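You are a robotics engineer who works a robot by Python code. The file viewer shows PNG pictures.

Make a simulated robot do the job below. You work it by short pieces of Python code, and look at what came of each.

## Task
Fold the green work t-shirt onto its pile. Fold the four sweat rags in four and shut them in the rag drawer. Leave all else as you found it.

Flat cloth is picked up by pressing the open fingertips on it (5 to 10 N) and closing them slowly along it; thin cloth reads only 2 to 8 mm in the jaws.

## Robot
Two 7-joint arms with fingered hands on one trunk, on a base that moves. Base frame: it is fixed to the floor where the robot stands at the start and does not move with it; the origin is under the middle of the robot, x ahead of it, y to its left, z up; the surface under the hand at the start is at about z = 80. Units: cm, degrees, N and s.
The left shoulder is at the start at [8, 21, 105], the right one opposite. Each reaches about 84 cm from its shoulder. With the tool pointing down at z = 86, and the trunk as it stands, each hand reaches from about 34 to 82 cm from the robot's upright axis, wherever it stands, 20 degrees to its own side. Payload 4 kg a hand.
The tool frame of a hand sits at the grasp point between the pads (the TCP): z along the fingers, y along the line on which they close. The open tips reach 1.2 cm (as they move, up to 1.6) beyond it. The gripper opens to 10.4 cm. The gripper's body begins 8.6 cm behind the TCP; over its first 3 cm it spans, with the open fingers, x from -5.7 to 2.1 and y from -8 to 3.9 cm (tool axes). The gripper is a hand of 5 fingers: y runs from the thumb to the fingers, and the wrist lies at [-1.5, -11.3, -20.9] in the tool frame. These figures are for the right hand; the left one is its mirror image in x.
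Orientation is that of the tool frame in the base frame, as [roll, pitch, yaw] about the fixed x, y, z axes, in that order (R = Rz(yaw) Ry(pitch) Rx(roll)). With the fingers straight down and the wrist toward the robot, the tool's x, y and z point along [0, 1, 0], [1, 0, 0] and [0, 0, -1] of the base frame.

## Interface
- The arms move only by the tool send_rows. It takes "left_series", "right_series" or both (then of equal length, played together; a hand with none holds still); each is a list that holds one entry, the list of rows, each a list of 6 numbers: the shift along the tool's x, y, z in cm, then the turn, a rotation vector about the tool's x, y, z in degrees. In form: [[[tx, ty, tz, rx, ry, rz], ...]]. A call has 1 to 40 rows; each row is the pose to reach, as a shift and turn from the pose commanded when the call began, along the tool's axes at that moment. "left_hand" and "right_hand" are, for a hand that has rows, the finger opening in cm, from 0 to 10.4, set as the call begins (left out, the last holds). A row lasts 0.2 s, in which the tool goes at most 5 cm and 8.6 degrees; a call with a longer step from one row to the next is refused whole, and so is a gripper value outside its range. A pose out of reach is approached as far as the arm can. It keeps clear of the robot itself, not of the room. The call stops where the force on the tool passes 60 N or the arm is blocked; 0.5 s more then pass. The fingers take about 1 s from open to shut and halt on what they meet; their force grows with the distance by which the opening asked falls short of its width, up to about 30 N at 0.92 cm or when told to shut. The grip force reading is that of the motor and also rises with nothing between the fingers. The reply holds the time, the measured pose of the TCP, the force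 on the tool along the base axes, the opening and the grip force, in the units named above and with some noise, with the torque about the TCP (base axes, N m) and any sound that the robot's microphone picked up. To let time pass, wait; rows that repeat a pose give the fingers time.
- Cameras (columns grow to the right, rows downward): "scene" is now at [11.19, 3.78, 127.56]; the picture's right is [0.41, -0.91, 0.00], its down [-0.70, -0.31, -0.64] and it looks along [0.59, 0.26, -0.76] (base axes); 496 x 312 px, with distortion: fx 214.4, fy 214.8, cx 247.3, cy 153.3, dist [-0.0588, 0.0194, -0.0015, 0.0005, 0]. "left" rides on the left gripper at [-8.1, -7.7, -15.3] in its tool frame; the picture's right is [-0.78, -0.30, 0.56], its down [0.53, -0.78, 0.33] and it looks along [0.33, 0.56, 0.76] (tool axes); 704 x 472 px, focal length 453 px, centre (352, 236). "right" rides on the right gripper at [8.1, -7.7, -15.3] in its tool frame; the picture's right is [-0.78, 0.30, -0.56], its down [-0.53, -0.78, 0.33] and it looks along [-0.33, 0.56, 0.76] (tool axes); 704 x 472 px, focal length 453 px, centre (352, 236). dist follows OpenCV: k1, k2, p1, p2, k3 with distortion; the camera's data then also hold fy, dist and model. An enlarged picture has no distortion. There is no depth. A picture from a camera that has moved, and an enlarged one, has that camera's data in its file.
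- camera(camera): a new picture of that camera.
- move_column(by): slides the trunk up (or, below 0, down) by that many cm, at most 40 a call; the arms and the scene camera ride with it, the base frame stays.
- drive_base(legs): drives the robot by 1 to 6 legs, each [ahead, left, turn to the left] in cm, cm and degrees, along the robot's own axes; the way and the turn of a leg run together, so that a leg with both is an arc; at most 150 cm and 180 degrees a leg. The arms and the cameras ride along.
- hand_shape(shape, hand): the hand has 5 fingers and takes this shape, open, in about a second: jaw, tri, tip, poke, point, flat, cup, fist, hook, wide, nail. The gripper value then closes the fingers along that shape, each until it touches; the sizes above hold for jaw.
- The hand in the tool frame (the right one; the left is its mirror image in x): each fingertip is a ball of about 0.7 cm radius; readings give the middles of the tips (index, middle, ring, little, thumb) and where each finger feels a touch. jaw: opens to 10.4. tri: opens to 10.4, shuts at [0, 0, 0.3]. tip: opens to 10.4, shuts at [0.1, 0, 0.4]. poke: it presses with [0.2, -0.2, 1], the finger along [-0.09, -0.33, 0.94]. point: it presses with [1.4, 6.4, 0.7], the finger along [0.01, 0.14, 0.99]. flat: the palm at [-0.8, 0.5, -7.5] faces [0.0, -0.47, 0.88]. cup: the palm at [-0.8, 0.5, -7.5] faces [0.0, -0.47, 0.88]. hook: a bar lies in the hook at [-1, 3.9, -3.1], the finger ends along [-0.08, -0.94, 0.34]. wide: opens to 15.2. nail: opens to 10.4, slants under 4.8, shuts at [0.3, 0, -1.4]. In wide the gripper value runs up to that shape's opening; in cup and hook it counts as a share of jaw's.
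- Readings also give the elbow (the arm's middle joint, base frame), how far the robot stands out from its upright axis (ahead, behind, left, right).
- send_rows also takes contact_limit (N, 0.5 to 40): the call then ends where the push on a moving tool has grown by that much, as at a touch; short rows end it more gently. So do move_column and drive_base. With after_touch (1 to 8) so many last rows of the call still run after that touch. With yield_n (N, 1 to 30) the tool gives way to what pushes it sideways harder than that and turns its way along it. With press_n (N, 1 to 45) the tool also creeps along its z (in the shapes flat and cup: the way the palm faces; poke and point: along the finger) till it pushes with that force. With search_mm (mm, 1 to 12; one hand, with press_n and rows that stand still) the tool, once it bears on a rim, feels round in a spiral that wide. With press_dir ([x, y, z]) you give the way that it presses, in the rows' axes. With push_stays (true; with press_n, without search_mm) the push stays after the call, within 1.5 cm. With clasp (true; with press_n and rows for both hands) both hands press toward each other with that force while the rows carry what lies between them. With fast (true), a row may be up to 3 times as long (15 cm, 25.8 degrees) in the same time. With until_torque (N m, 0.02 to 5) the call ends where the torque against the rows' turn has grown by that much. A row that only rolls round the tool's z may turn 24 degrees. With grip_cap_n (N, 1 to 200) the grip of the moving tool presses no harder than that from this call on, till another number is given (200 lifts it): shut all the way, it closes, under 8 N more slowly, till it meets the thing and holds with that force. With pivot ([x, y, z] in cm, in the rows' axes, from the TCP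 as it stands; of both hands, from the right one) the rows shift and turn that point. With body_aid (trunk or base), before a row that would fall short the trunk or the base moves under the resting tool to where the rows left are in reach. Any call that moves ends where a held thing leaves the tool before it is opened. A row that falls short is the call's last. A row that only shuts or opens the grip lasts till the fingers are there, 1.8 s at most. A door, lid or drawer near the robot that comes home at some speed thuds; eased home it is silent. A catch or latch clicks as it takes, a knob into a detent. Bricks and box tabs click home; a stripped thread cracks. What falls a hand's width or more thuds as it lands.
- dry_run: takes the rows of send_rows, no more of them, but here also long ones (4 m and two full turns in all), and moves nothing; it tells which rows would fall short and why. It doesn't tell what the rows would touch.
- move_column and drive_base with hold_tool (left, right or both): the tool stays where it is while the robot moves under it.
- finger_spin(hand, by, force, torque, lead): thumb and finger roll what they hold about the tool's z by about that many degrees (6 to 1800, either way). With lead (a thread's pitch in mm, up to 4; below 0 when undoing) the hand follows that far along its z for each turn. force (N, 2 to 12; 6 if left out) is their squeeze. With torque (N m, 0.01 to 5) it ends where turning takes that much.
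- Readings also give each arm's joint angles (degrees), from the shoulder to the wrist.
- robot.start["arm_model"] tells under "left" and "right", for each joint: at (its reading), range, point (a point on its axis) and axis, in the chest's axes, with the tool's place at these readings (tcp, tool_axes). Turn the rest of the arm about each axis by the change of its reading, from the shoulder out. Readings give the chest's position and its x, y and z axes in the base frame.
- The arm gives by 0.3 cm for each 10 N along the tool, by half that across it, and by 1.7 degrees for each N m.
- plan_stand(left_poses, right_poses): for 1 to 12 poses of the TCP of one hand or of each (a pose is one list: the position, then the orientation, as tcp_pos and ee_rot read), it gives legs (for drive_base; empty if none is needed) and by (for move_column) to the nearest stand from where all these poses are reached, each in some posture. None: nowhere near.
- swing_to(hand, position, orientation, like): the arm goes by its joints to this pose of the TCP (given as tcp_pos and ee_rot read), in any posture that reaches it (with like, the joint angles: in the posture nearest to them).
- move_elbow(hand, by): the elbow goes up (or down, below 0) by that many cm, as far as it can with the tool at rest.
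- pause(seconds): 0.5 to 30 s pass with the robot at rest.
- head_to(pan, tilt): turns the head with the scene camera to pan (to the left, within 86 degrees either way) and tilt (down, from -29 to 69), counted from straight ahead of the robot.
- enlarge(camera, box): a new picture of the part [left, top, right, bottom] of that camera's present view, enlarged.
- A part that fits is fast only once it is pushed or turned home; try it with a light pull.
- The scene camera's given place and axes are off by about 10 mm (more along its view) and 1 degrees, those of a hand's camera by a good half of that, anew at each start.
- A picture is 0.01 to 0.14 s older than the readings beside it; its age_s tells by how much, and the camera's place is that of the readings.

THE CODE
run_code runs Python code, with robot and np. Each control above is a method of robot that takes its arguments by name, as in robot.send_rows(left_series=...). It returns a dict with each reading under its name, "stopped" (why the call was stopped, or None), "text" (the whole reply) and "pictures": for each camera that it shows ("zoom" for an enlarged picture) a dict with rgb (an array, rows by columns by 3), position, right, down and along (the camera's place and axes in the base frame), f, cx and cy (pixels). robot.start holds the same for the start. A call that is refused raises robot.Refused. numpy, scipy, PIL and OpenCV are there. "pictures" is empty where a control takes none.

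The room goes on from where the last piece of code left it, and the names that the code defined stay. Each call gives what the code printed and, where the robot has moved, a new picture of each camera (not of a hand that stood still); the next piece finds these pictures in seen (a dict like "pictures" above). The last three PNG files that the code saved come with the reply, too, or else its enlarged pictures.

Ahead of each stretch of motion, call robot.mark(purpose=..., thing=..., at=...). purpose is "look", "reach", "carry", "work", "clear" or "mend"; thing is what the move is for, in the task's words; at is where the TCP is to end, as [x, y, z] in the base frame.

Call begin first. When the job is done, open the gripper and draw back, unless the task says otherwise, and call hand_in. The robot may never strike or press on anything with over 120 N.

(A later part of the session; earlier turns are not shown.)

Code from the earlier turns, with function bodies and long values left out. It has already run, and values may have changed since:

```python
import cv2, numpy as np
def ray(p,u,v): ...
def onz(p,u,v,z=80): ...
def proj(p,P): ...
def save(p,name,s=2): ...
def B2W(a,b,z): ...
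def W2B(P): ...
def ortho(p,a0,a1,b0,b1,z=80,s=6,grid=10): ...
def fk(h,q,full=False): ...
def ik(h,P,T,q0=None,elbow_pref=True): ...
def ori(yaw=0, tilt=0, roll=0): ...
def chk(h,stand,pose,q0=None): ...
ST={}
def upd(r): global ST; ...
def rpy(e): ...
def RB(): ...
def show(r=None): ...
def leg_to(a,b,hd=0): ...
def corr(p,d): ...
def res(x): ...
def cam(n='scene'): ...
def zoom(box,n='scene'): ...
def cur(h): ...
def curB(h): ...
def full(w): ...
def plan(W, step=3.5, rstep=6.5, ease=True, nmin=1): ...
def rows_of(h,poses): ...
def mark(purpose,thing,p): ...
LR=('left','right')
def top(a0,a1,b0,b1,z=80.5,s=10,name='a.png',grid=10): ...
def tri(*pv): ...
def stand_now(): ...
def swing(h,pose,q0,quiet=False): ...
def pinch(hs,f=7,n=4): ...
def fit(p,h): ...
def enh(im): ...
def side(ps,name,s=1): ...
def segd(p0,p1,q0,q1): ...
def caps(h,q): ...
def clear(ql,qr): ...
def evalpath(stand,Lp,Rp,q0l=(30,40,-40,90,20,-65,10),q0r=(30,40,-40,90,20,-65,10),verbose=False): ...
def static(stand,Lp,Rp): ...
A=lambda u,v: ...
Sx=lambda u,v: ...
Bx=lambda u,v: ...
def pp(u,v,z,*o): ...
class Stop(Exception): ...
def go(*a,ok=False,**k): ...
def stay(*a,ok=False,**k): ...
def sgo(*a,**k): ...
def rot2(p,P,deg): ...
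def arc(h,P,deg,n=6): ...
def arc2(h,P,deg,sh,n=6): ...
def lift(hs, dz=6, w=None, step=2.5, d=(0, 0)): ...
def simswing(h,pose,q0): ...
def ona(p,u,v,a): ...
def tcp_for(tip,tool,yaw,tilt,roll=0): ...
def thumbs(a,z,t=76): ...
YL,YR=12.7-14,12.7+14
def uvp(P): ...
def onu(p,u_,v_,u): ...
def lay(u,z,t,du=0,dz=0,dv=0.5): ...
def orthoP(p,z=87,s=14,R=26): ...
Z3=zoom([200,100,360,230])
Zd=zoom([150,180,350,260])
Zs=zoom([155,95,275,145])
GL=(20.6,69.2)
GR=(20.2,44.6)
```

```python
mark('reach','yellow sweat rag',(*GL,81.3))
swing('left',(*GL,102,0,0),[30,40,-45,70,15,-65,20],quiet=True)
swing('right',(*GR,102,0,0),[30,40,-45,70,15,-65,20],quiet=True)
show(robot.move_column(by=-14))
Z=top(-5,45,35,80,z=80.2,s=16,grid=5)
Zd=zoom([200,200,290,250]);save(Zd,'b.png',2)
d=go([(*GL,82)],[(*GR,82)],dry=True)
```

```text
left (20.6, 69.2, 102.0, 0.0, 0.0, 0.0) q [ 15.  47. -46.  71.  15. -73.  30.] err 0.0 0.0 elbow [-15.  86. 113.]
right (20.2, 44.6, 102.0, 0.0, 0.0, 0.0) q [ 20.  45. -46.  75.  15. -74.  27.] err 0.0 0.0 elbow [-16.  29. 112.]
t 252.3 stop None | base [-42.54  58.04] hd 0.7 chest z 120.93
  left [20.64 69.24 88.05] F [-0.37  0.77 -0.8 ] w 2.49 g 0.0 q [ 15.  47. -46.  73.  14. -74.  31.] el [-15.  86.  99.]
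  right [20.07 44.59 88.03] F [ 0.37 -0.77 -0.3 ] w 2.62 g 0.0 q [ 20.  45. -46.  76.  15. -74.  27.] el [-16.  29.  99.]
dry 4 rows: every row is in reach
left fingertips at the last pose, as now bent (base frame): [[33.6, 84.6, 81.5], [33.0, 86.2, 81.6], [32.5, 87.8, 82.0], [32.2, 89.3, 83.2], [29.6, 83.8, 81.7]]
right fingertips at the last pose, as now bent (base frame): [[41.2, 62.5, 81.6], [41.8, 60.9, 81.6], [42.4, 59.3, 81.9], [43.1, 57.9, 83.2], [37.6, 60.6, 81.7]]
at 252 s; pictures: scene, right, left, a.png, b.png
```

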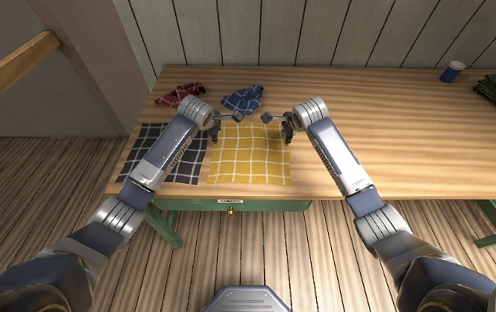

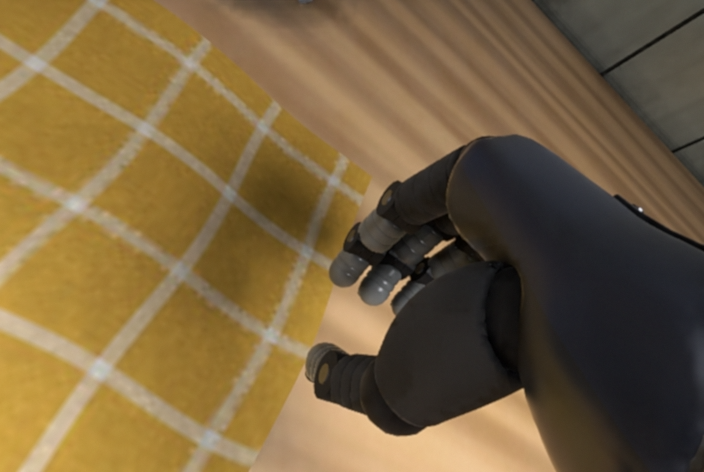

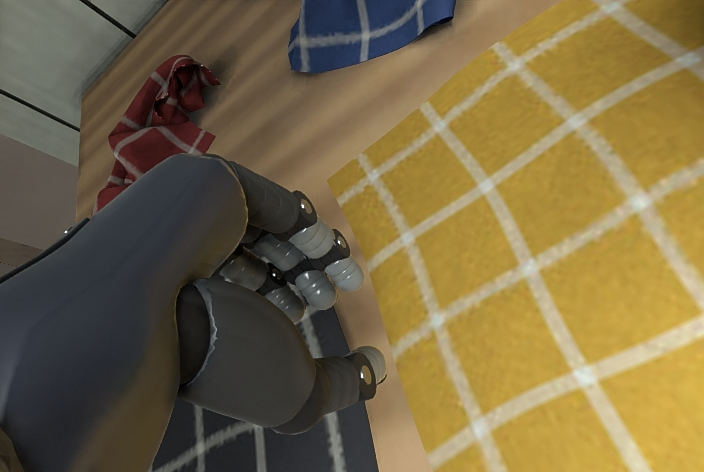

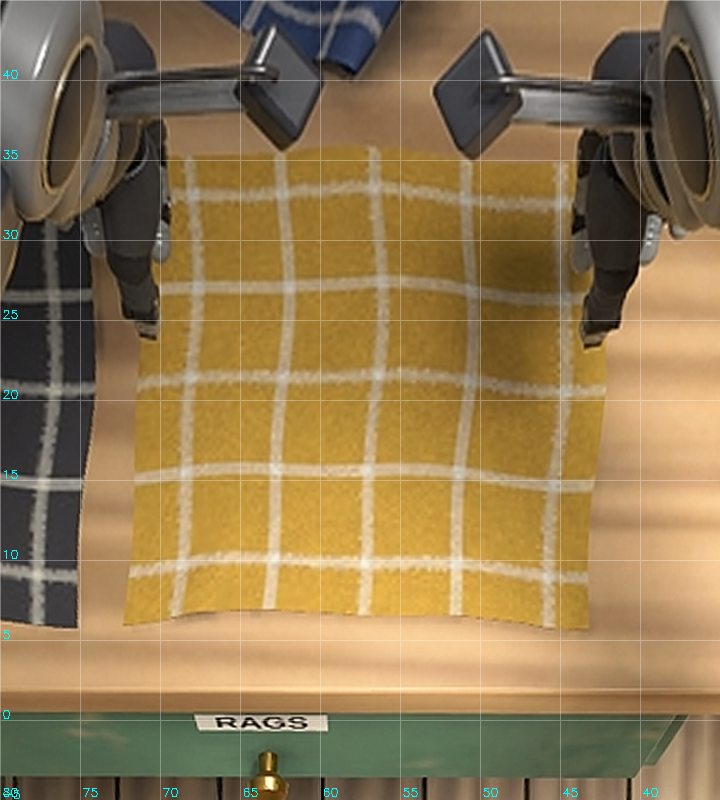

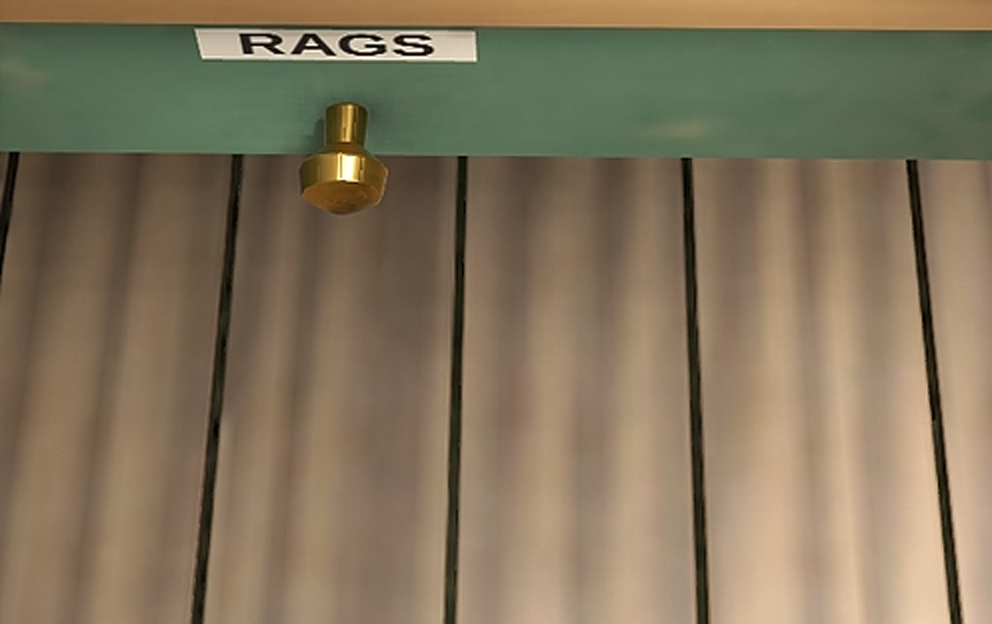

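```python
go([(20.6,69.3,81.9)],[(20.25,44.5,81.9)],lh=3.5,rh=3.5,step=2.5,quiet=True)
pinch(LR)
mark('work','yellow sweat rag',(6.5,69.4,82.5))
sgo([(20.8,69.4,88,0,0),(22.5,69.5,96,0,8)],[(20.5,44.4,88,0,0),(22.4,44.4,96,0,8)],step=2.0)
Z=zoom([195,95,305,190]);save(Z,'a.png',2)
```

```text
t 257.7 stop None | base [-42.54  58.04] hd 0.7 chest z 120.81
  left [20.74 69.12 81.37] F [-0.36 -0.4   9.4 ] w 0.0 g 29.6 q [ 14.  41. -47.  66.  11. -63.  31.] el [-17.  85.  97.]
  right [20.49 44.5  81.22] F [-1.34  1.    5.6 ] w 0.0 g 29.6 q [ 19.  39. -46.  68.  11. -63.  28.] el [-18.  30.  97.]
  >> left_mean force: [0.29, -0.62, 8.87]
  >> right_mean force: [-1.25, 0.3, 6.92]
  >> left joints allow a turn about the tool's z of: [90.0, -80.0]
  >> right joints allow a turn about the tool's z of: [90.0, -90.0]
t 260.3 stop None | base [-42.55  58.04] hd 0.7 chest z 120.89
  left [22.63 69.75 95.72] F [-0.26 -1.92 -0.4 ] w 0.0 g 30.0 q [ 15.  52. -44.  78.  14. -77.  30.] el [-13.  86. 101.]
  right [22.58 44.55 95.67] F [-0.17  3.13  0.  ] w 0.0 g 29.9 q [ 18.  50. -43.  80.  14. -77.  27.] el [-14.  29. 101.]
  >> left joints allow a turn about the tool's z of: [110.0, -100.0]
  >> right joints allow a turn about the tool's z of: [110.0, -110.0]
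at 261 s; pictures: scene, right, left, a.png
```

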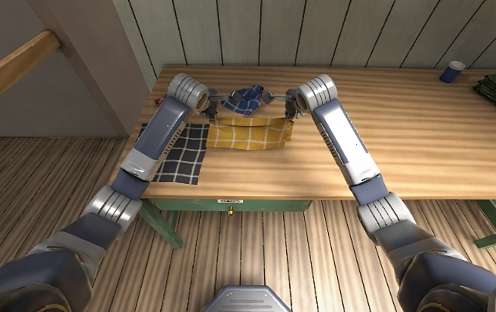

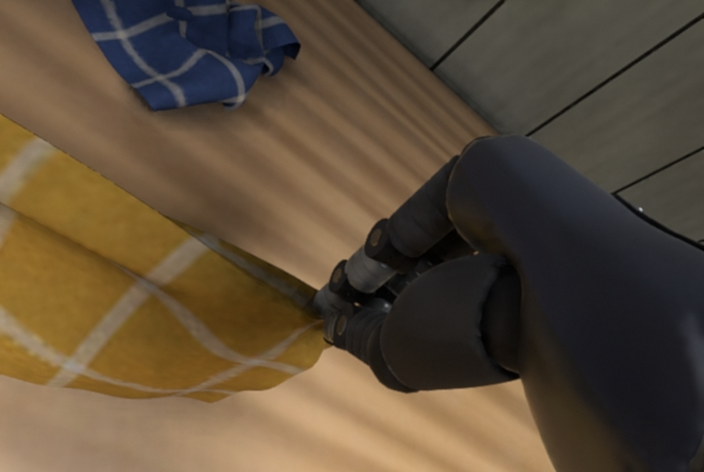

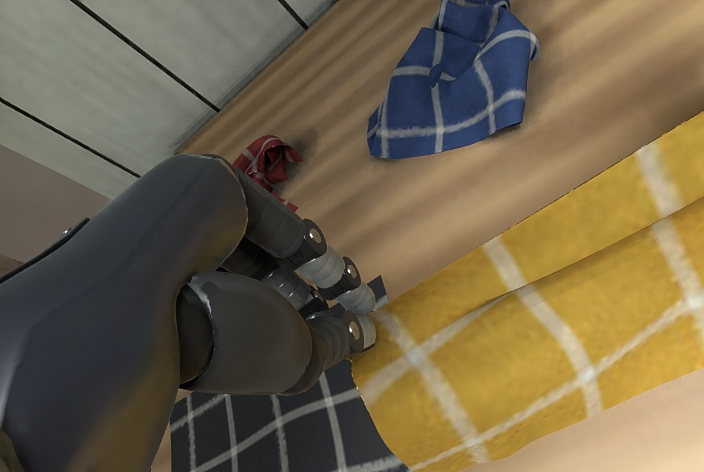

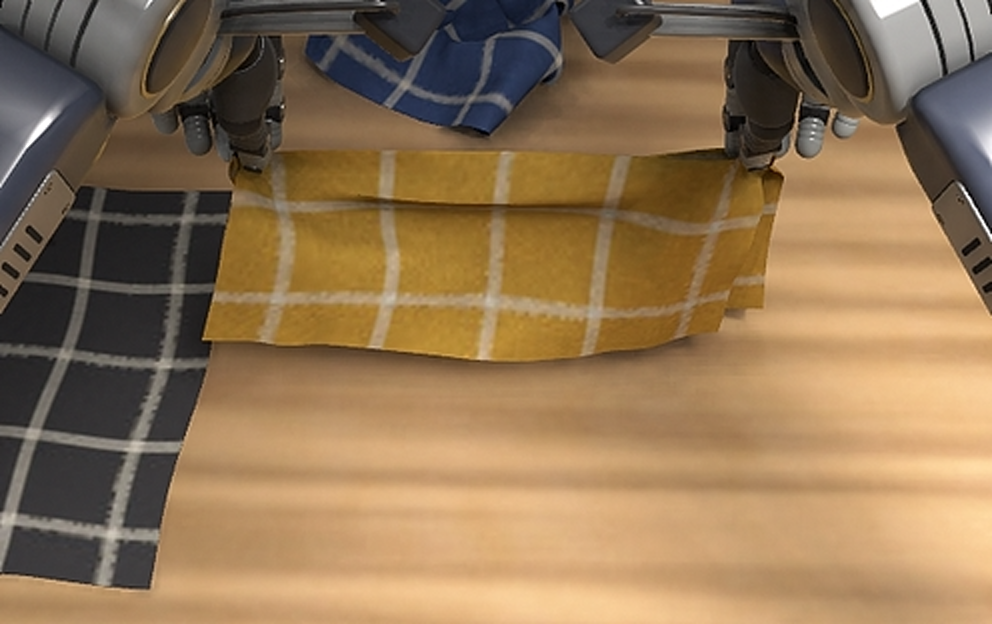

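```python
path=[(19.5,94.0,14),(15.5,90.8,22),(10.5,86,32),(6.5,82.6,40)]
sgo([(a,69.3,z,0,t) for a,z,t in path],[(a,44.55,z,0,t) for a,z,t in path],step=1.8)
Z=top(-5,35,35,80,z=80.4,s=16,grid=5);save(Z,'b.png',2)
```

```text
t 267.4 stop None | base [-42.54  58.04] hd 0.7 chest z 120.78
  left [ 6.45 68.96 82.59] F [-0.17 -0.79  0.3 ] w 0.0 g 30.1 q [ 38. -23. -42.  99. -54.  -6.  39.] el [-46.  72.  93.]
  right [ 6.21 44.53 82.68] F [0.77 0.68 0.  ] w 0.0 g 29.9 q [ 33. -22. -33. 101. -15.  -5.   3.] el [-46.  43.  94.]
  >> left joints allow a turn about the tool's z of: [0.0, 0.0]
  >> right joints allow a turn about the tool's z of: [0.0, 0.0]
at 268 s; pictures: scene, right, left, a.png, b.png
```

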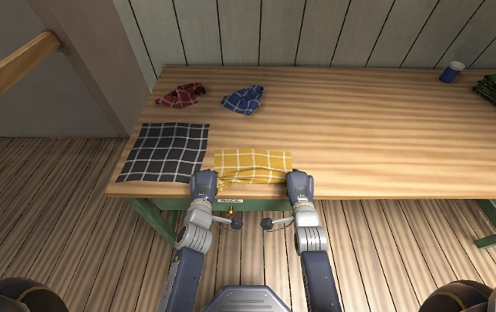

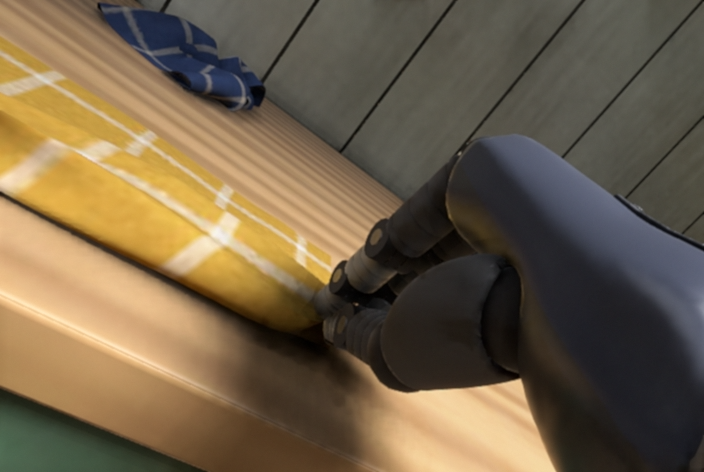

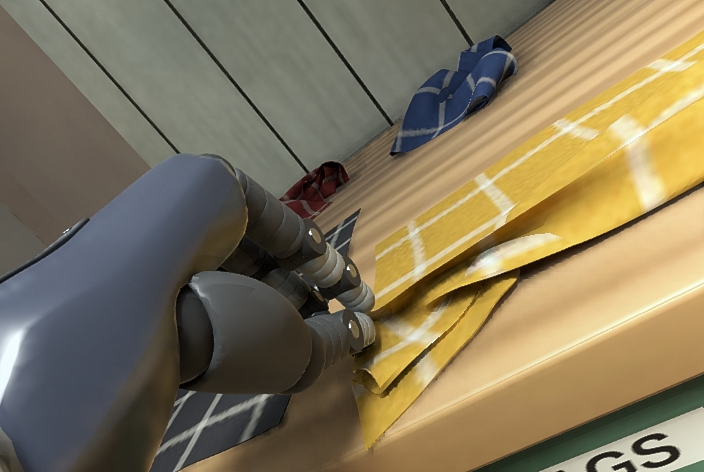

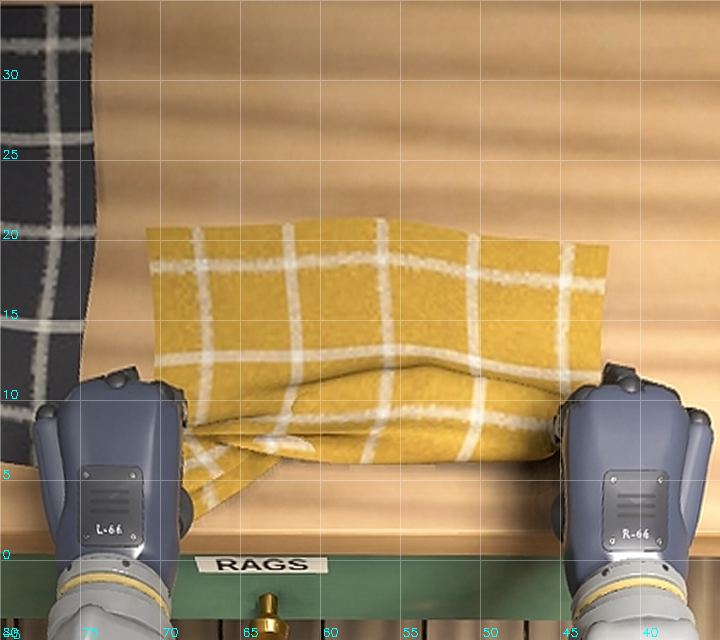

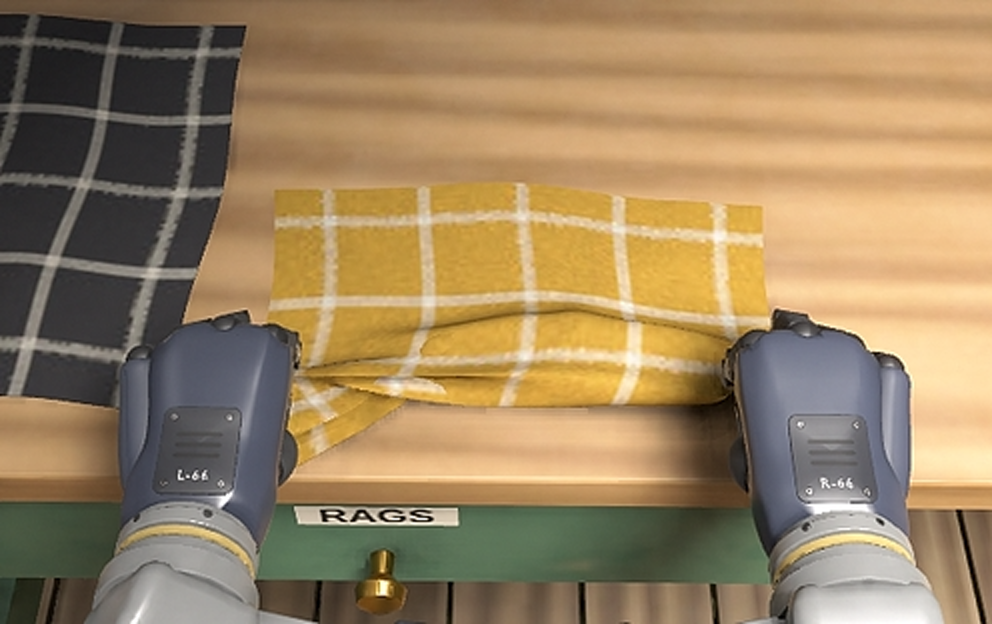

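```python
mark('mend','yellow sweat rag',(19.5,69.3,82.6))
path=[(6,89,25),(2,96.5,12),(-4.5,96,5),(-5,90,0)]
sgo([(a,69.3,z,0,t) for a,z,t in path],[(a,44.55,z,0,t) for a,z,t in path],step=2.2)
Z=zoom([180,140,320,250]);save(Z,'a.png',2)
```

```text
t 271.6 stop None | base [-42.54  58.04] hd 0.7 chest z 120.83
  left [-5.14 69.41 90.04] F [ 0.45 -1.43 -0.1 ] w 0.0 g 29.6 q [ 12.  -1. -36. 129. -14. -93.  18.] el [-37.  80.  91.]
  right [-4.91 44.58 89.94] F [-0.01  1.17  0.5 ] w 0.0 g 30.1 q [ 35.  -5. -51. 131. -13. -91.  10.] el [-39.  38.  91.]
  >> left joints allow a turn about the tool's z of: [250.0, -30.0]
  >> right joints allow a turn about the tool's z of: [40.0, -250.0]
at 272 s; pictures: scene, right, left, a.png
```

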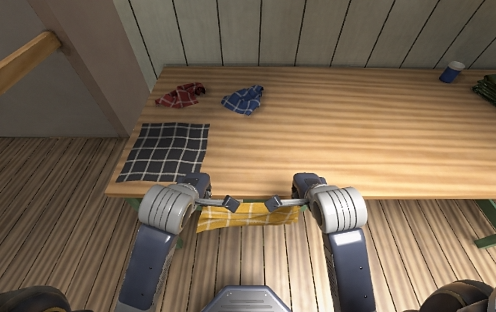

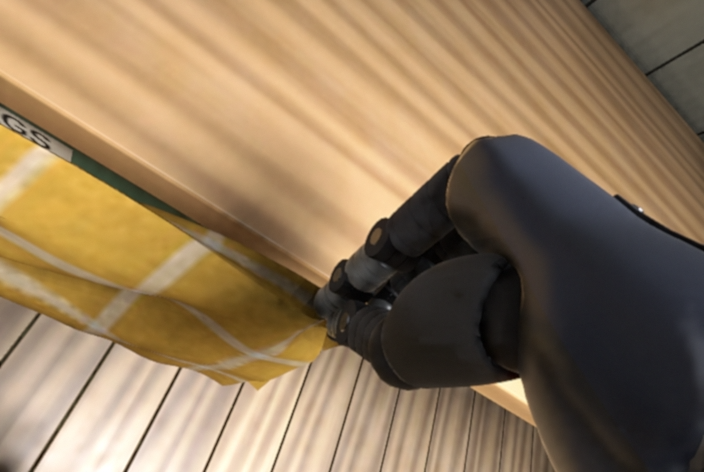

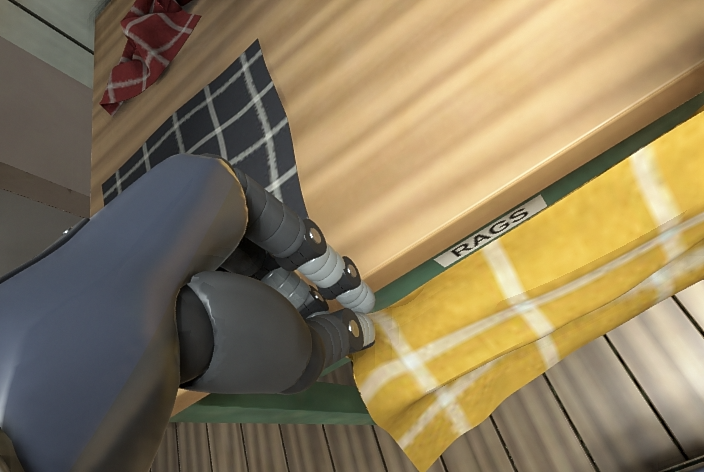

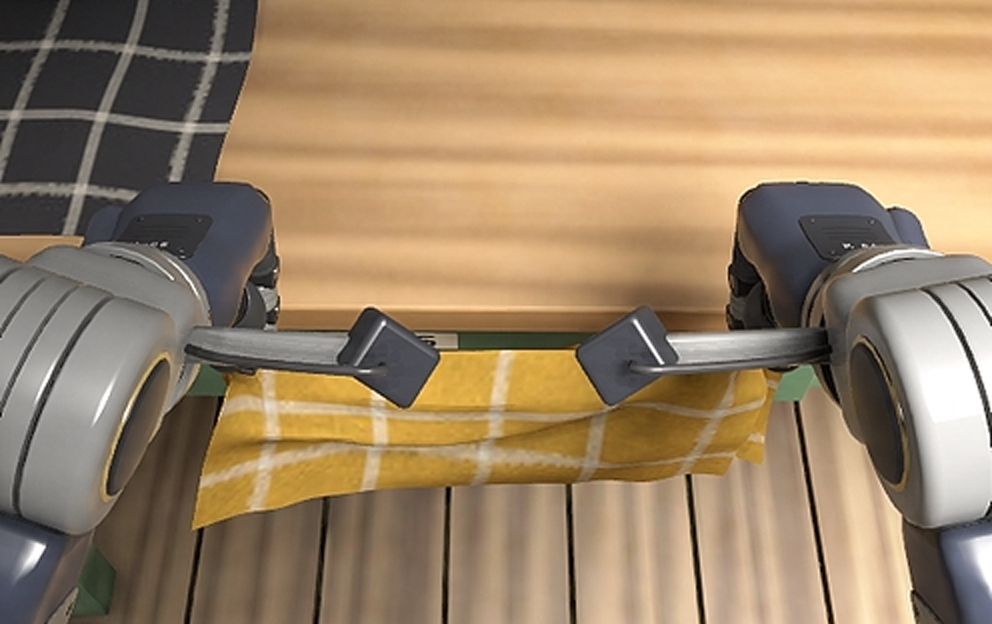

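```python
path=[(3,88.5,-5),(11,86,-15),(20,82.8,-28)]
sgo([(a,69.25,z,0,t) for a,z,t in path],[(a,44.6,z,0,t) for a,z,t in path],step=2.0)
Z=top(-5,35,35,80,z=80.4,s=16,grid=5);save(Z,'b.png',2)
```

```text
t 276.1 stop None | base [-42.55  58.04] hd 0.7 chest z 120.76
  left [20.14 69.41 82.65] F [ 0.31 -2.12  1.3 ] w 0.0 g 30.1 q [ -2.  61. -24.  32.  19. -81.  15.] el [-10.  79. 105.]
  right [19.9  44.52 82.68] F [-0.31  2.12 -0.2 ] w 0.0 g 30.1 q [  4.  61. -36.  34.  29. -82.  16.] el [ -9.  34. 105.]
  >> left joints allow a turn about the tool's z of: [40.0, -40.0]
  >> right joints allow a turn about the tool's z of: [40.0, -40.0]
at 276 s; pictures: scene, right, left, a.png, b.png
```

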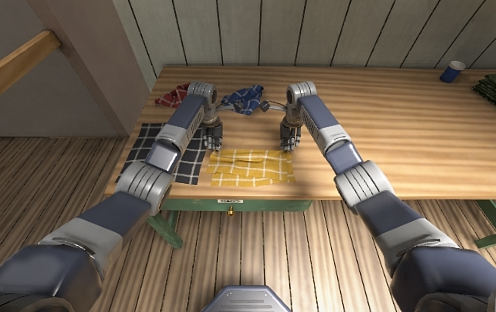

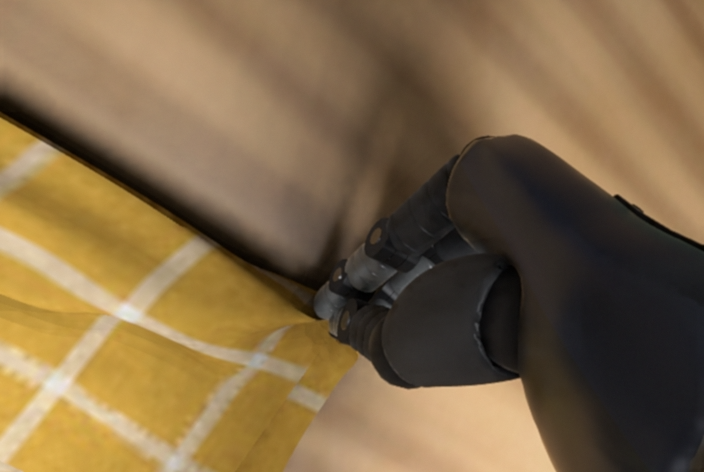

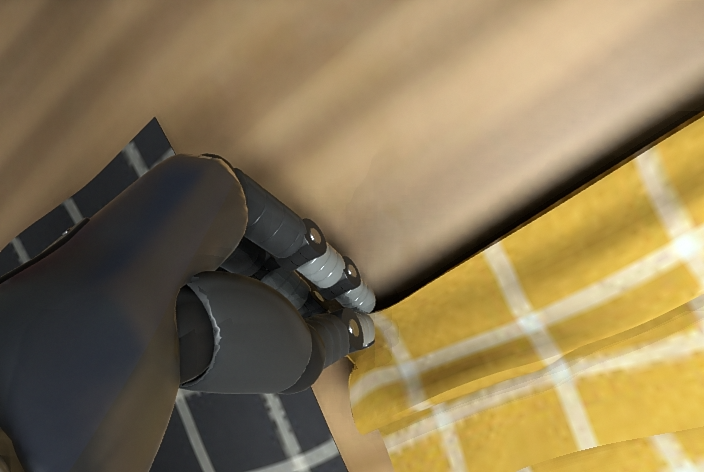

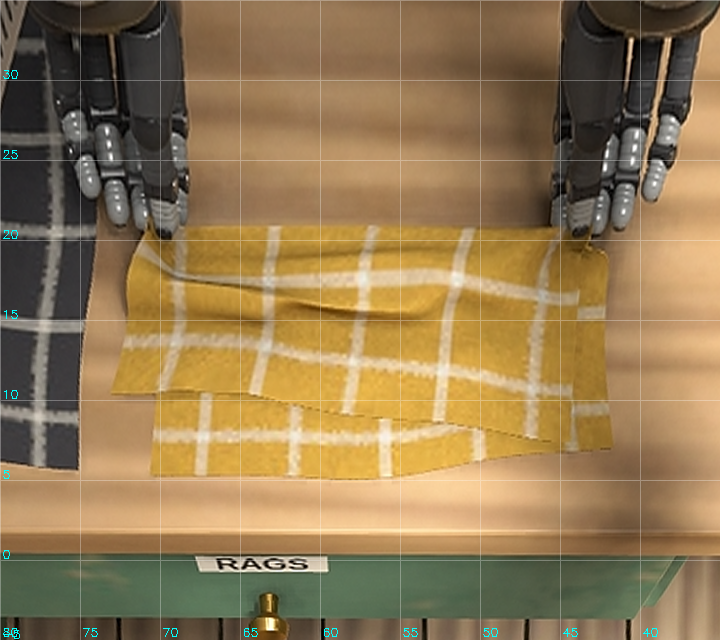

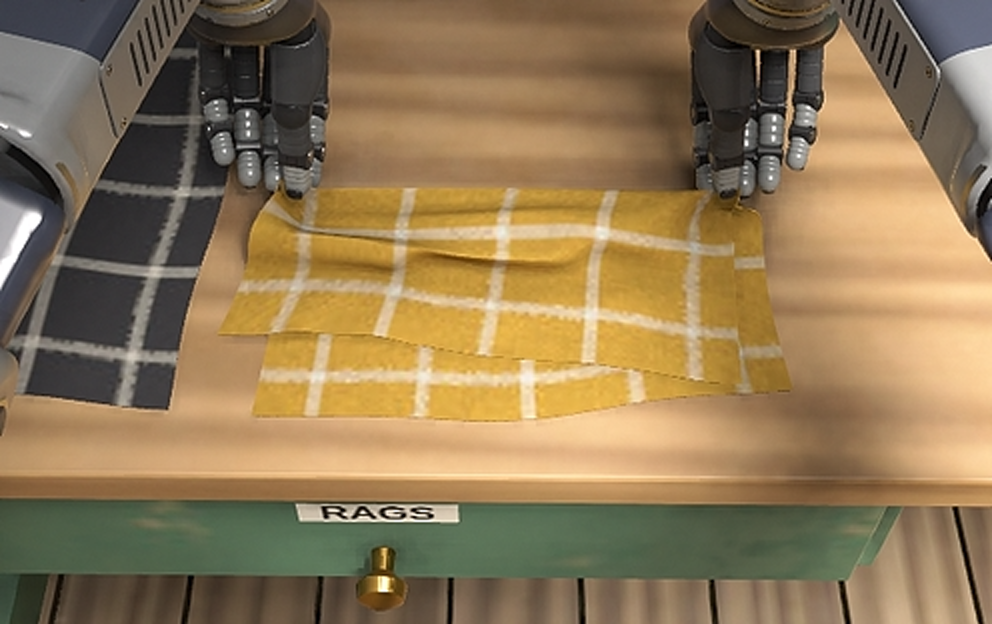

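```python
mark('clear','yellow sweat rag',(15,70,90))
stay(LR,2,w=3.2,quiet=True,ok=True)
sgo([(21.5,69.3,85.5,0,-22),(16,71,90,0,-3)],[(21.5,44.5,85.5,0,-22),(16,42,90,0,-3)],step=2.5)
Z=top(-5,35,35,80,z=80.4,s=16,grid=5);save(Z,'b.png',2)
```

```text
t 279.7 stop None | base [-42.55  58.04] hd 0.7 chest z 120.93
  left [15.98 71.03 90.05] F [0.1  0.28 0.3 ] w 3.27 g 0.1 q [ 10.  39. -30.  84.   8. -86.  21.] el [-18.  84.  96.]
  right [16.15 42.03 90.03] F [-0.58 -0.75  0.5 ] w 3.33 g 0.1 q [ 24.  41. -43.  86.  16. -84.  23.] el [-18.  28.  97.]
  >> left joints allow a turn about the tool's z of: [120.0, -120.0]
  >> right joints allow a turn about the tool's z of: [80.0, -120.0]
at 280 s; pictures: scene, right, left, a.png, b.png
```

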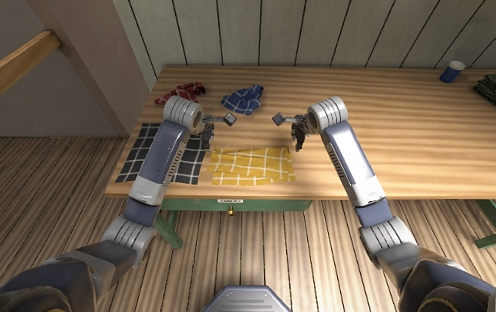

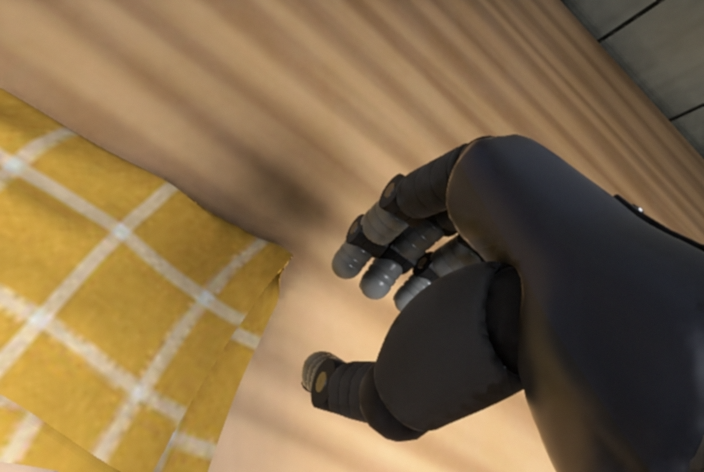

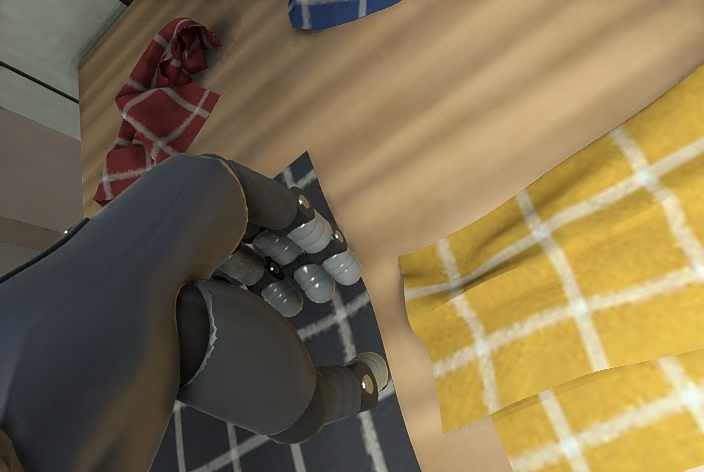

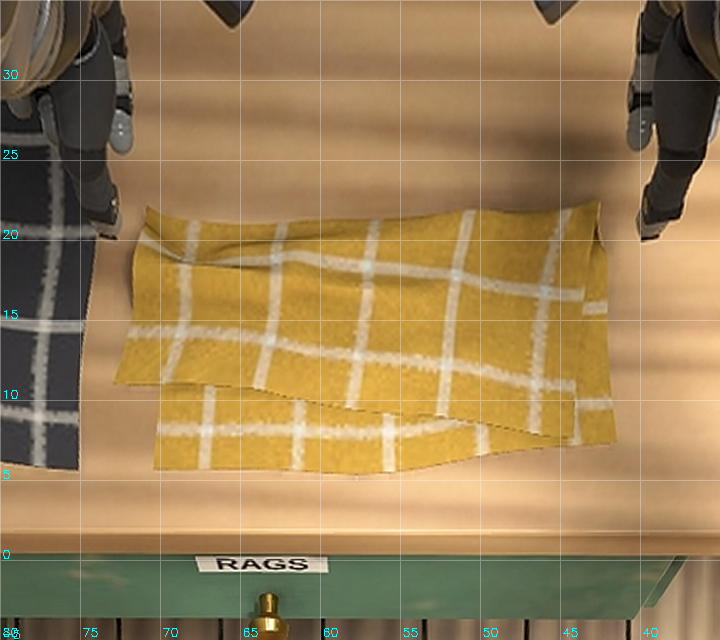

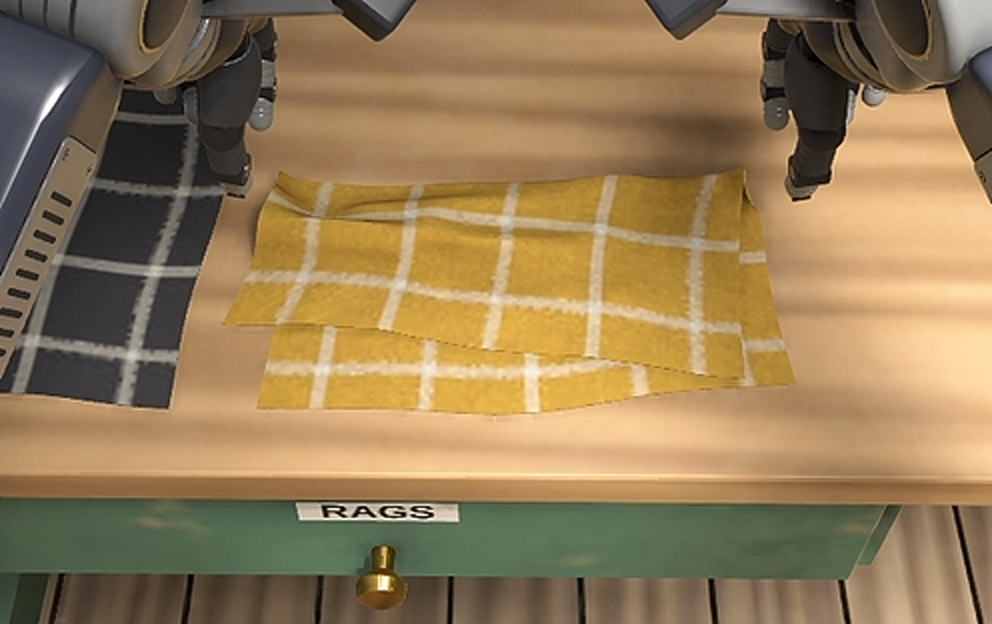

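```python
mark('mend','yellow sweat rag',(8.4,68.7,81.3))
sgo([(9.5,69,85),(8.3,68.7,81.9)],[(11,42.4,85),(10.1,42.4,81.9)],lh=2.7,rh=2.7,step=2.5,quiet=True)
Z1=zoom([230,200,560,440],'left');Z2=zoom([144,200,474,440],'right');side([Z1,Z2],'a.png')
```

```text
x offsets [   0  704 1408]
at 282 s; pictures: scene, right, left, a.png
```

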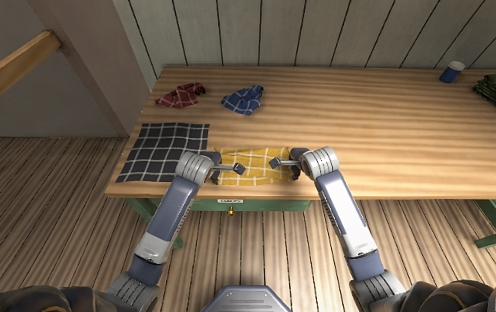

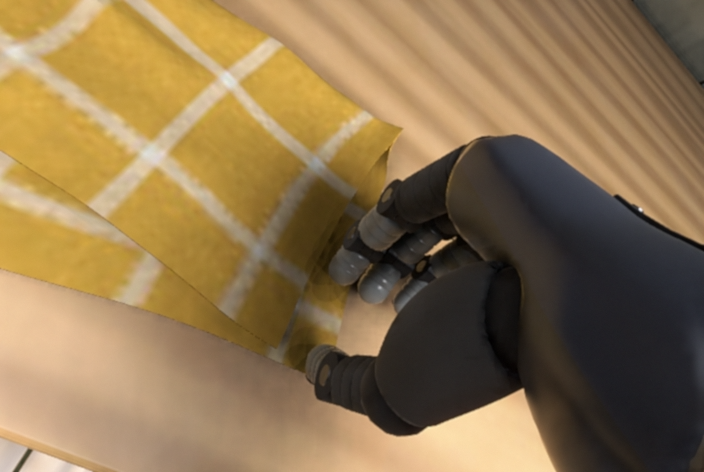

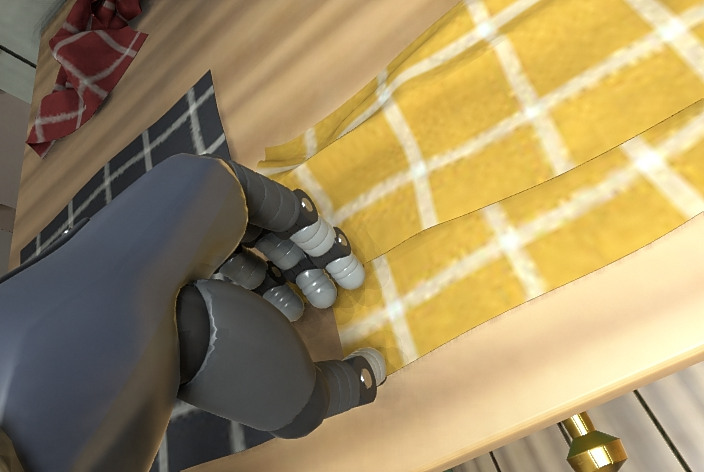

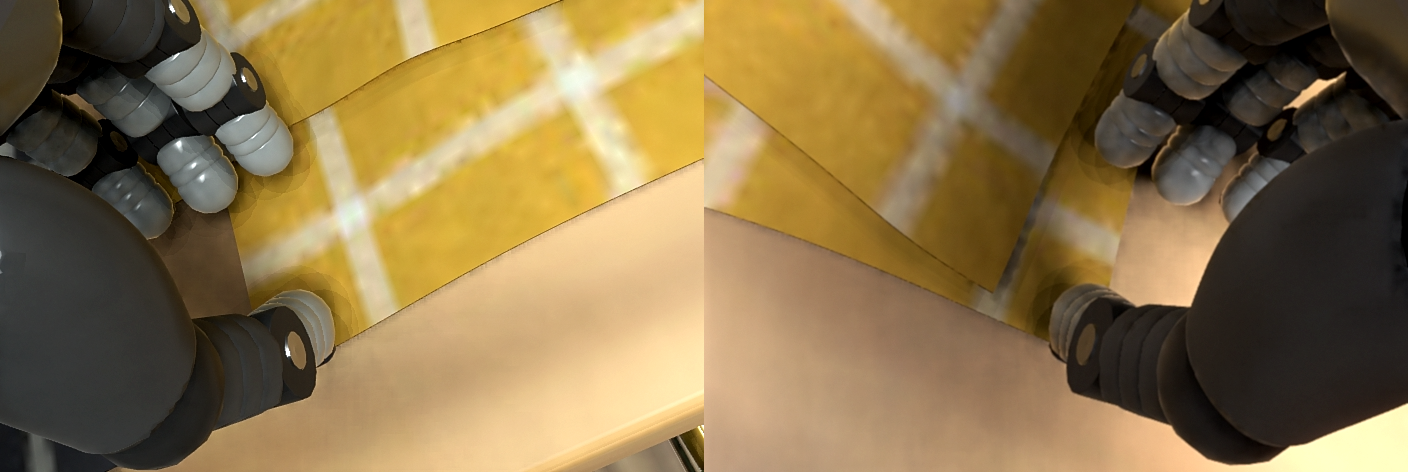

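```python
pinch(LR)
sgo([(8,68.8,86)],[(9,42.8,86)],step=1.8,quiet=True)
Z1=zoom([230,200,560,440],'left');Z2=zoom([144,200,474,440],'right');side([Z1,Z2],'a.png')
```

```text
t 285.4 stop None | base [-42.54  58.04] hd 0.7 chest z 120.84
  left [ 8.31 68.43 81.09] F [-0.19  0.07  2.9 ] w 0.0 g 30.1 q [ 13.  15. -35.  95.  -6. -72.  24.] el [-28.  82.  91.]
  right [10.03 42.43 81.22] F [1.34 0.48 5.7 ] w 0.0 g 30.3 q [ 34.  19. -50.  94.   3. -70.  20.] el [-28.  31.  92.]
  >> left_mean force: [-0.04, -0.04, 4.11]
  >> right_mean force: [-1.05, 0.12, 7.07]
  >> left joints allow a turn about the tool's z of: [190.0, -160.0]
  >> right joints allow a turn about the tool's z of: [160.0, -180.0]
x offsets [   0  704 1408]
at 288 s; pictures: scene, right, left, a.png
```

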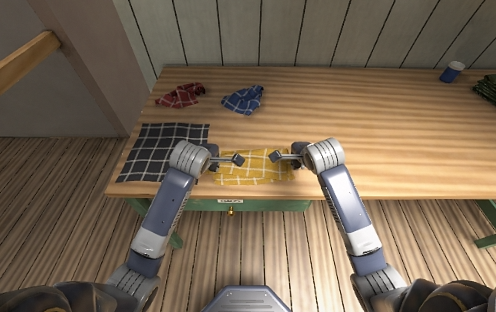

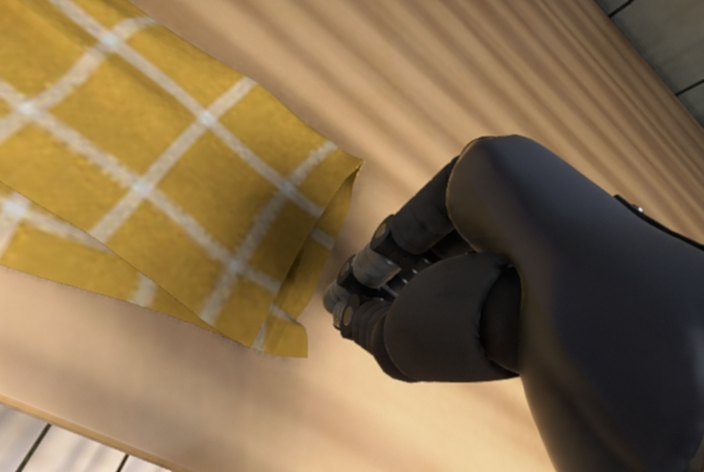

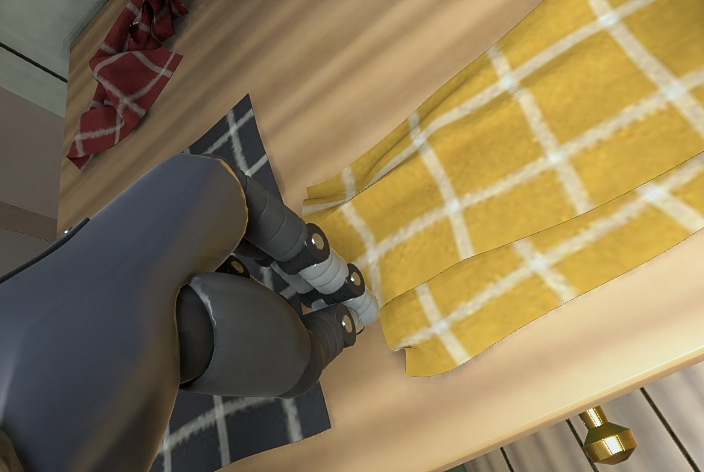

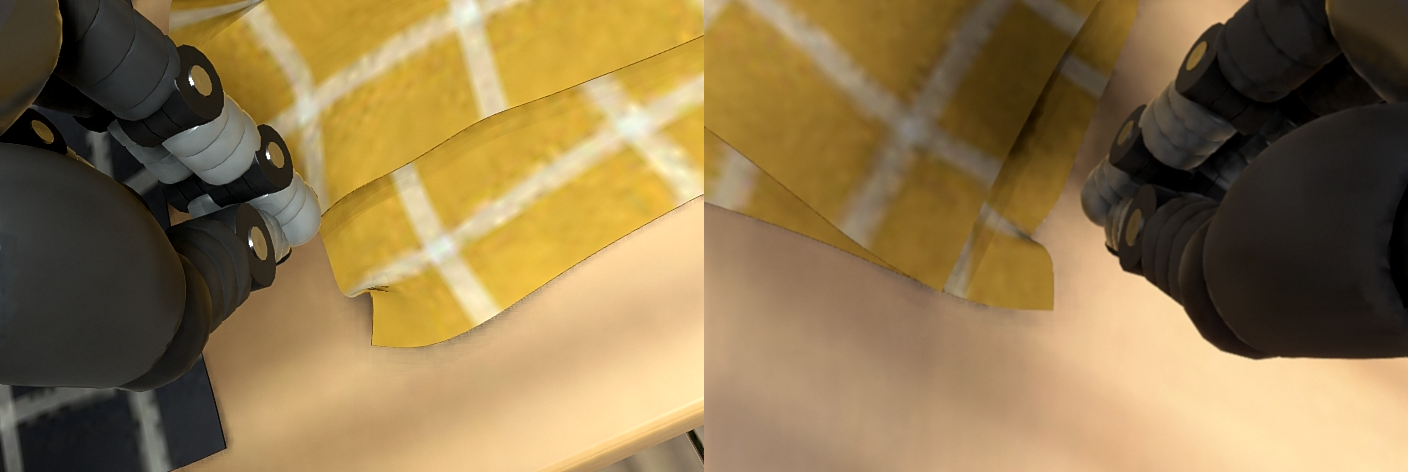

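```python
print(ST['left_fingertips'],ST['right_fingertips']);print([k for k in ST if 'touch' in k or 'feel' in k])
pl,pr=cam('left'),cam('right')
save(np.hstack([ortho(pl,0,28,52,78,z=80.2,s=24,grid=5),ortho(pr,0,28,36,62,z=80.2,s=24,grid=5)]),'a.png',1)
```

```text
[[-0.69, 0.22, 0.45], [0.64, 0.27, 0.44], [2.84, 0.31, 0.09], [4.34, 0.51, -1.2], [0.03, 0.17, 0.02]] [[0.81, 0.45, 0.38], [-1.11, 0.13, 0.25], [-2.8, 0.42, -0.03], [-4.31, 0.64, -1.18], [-0.08, 0.12, 0.19]]
[]
at 290 s; pictures: a.png
```

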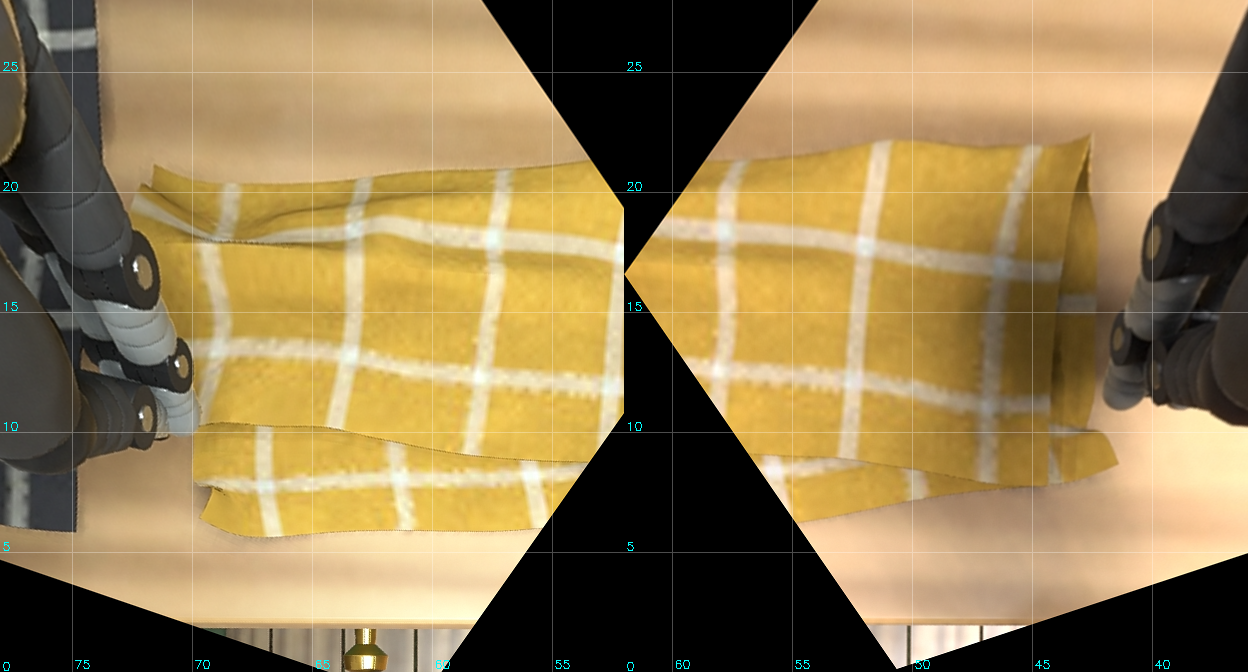

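```python
def held(h):
    t=np.array(ST[h+'_fingertips']);return round(float((t[0,1]+t[1,1])/2-t[4,1]),2)
THm=(0,-2.85,0.28)
mark('mend','yellow sweat rag',(16,76,82))
sgo([tcp_for((11.8,71.5,83.5),THm,0,18),tcp_for((11.8,71.5,81.1),THm,0,18)],[tcp_for((9.3,42.8,83.5),THm,0,18),tcp_for((9.3,42.8,81.1),THm,0,18)],lh=4.3,rh=4.3,step=2,quiet=True)
stay(LR,3,press_n=4)
cl,cr=curB('left'),curB('right')
go([tuple(cl+[3.5,1.9,0,0,0,0])],[tuple(cr+[-0.8,-2.2,0,0,0,0])],step=1.2,press_n=4)
lift(LR,6)
Z=top(-5,35,35,80,z=80.3,s=16,grid=5);save(Z,'b.png',2)
```

```text
t 292.9 stop None | base [-42.55  58.04] hd 0.7 chest z 120.88
  left [14.52 71.65 82.06] F [-1.37 -0.58  3.6 ] w 4.34 g 0.1 q [ 16.  12. -32.  91. -12. -48.  22.] el [-31.  82.  91.]
  right [12.3  42.78 82.12] F [-2.01  0.92  1.7 ] w 4.31 g 0.1 q [ 38.   7. -50.  96.  -9. -47.  17.] el [-33.  35.  91.]
  >> left_mean force: [-0.29, -0.22, 2.62]
  >> right_mean force: [-0.42, -0.4, 1.76]
  >> left joints allow a turn about the tool's z of: [210.0, -160.0]
  >> right joints allow a turn about the tool's z of: [170.0, -220.0]
t 294.6 stop None | base [-42.54  58.05] hd 0.7 chest z 120.96
  left [18.02 73.61 82.18] F [ 0.84 -0.62  0.7 ] w 4.41 g 0.0 q [ 17.  18. -31.  84.  -7. -47.  20.] el [-27.  82.  92.]
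  right [11.48 40.71 82.18] F [0.11 2.4  5.7 ] w 4.29 g 0.0 q [ 42.   4. -48.  98.  -4. -46.   9.] el [-35.  35.  91.]
  >> left joints allow a turn about the tool's z of: [180.0, -160.0]
  >> right joints allow a turn about the tool's z of: [180.0, -220.0]
at 296 s; pictures: scene, right, left, a.png, b.png
```

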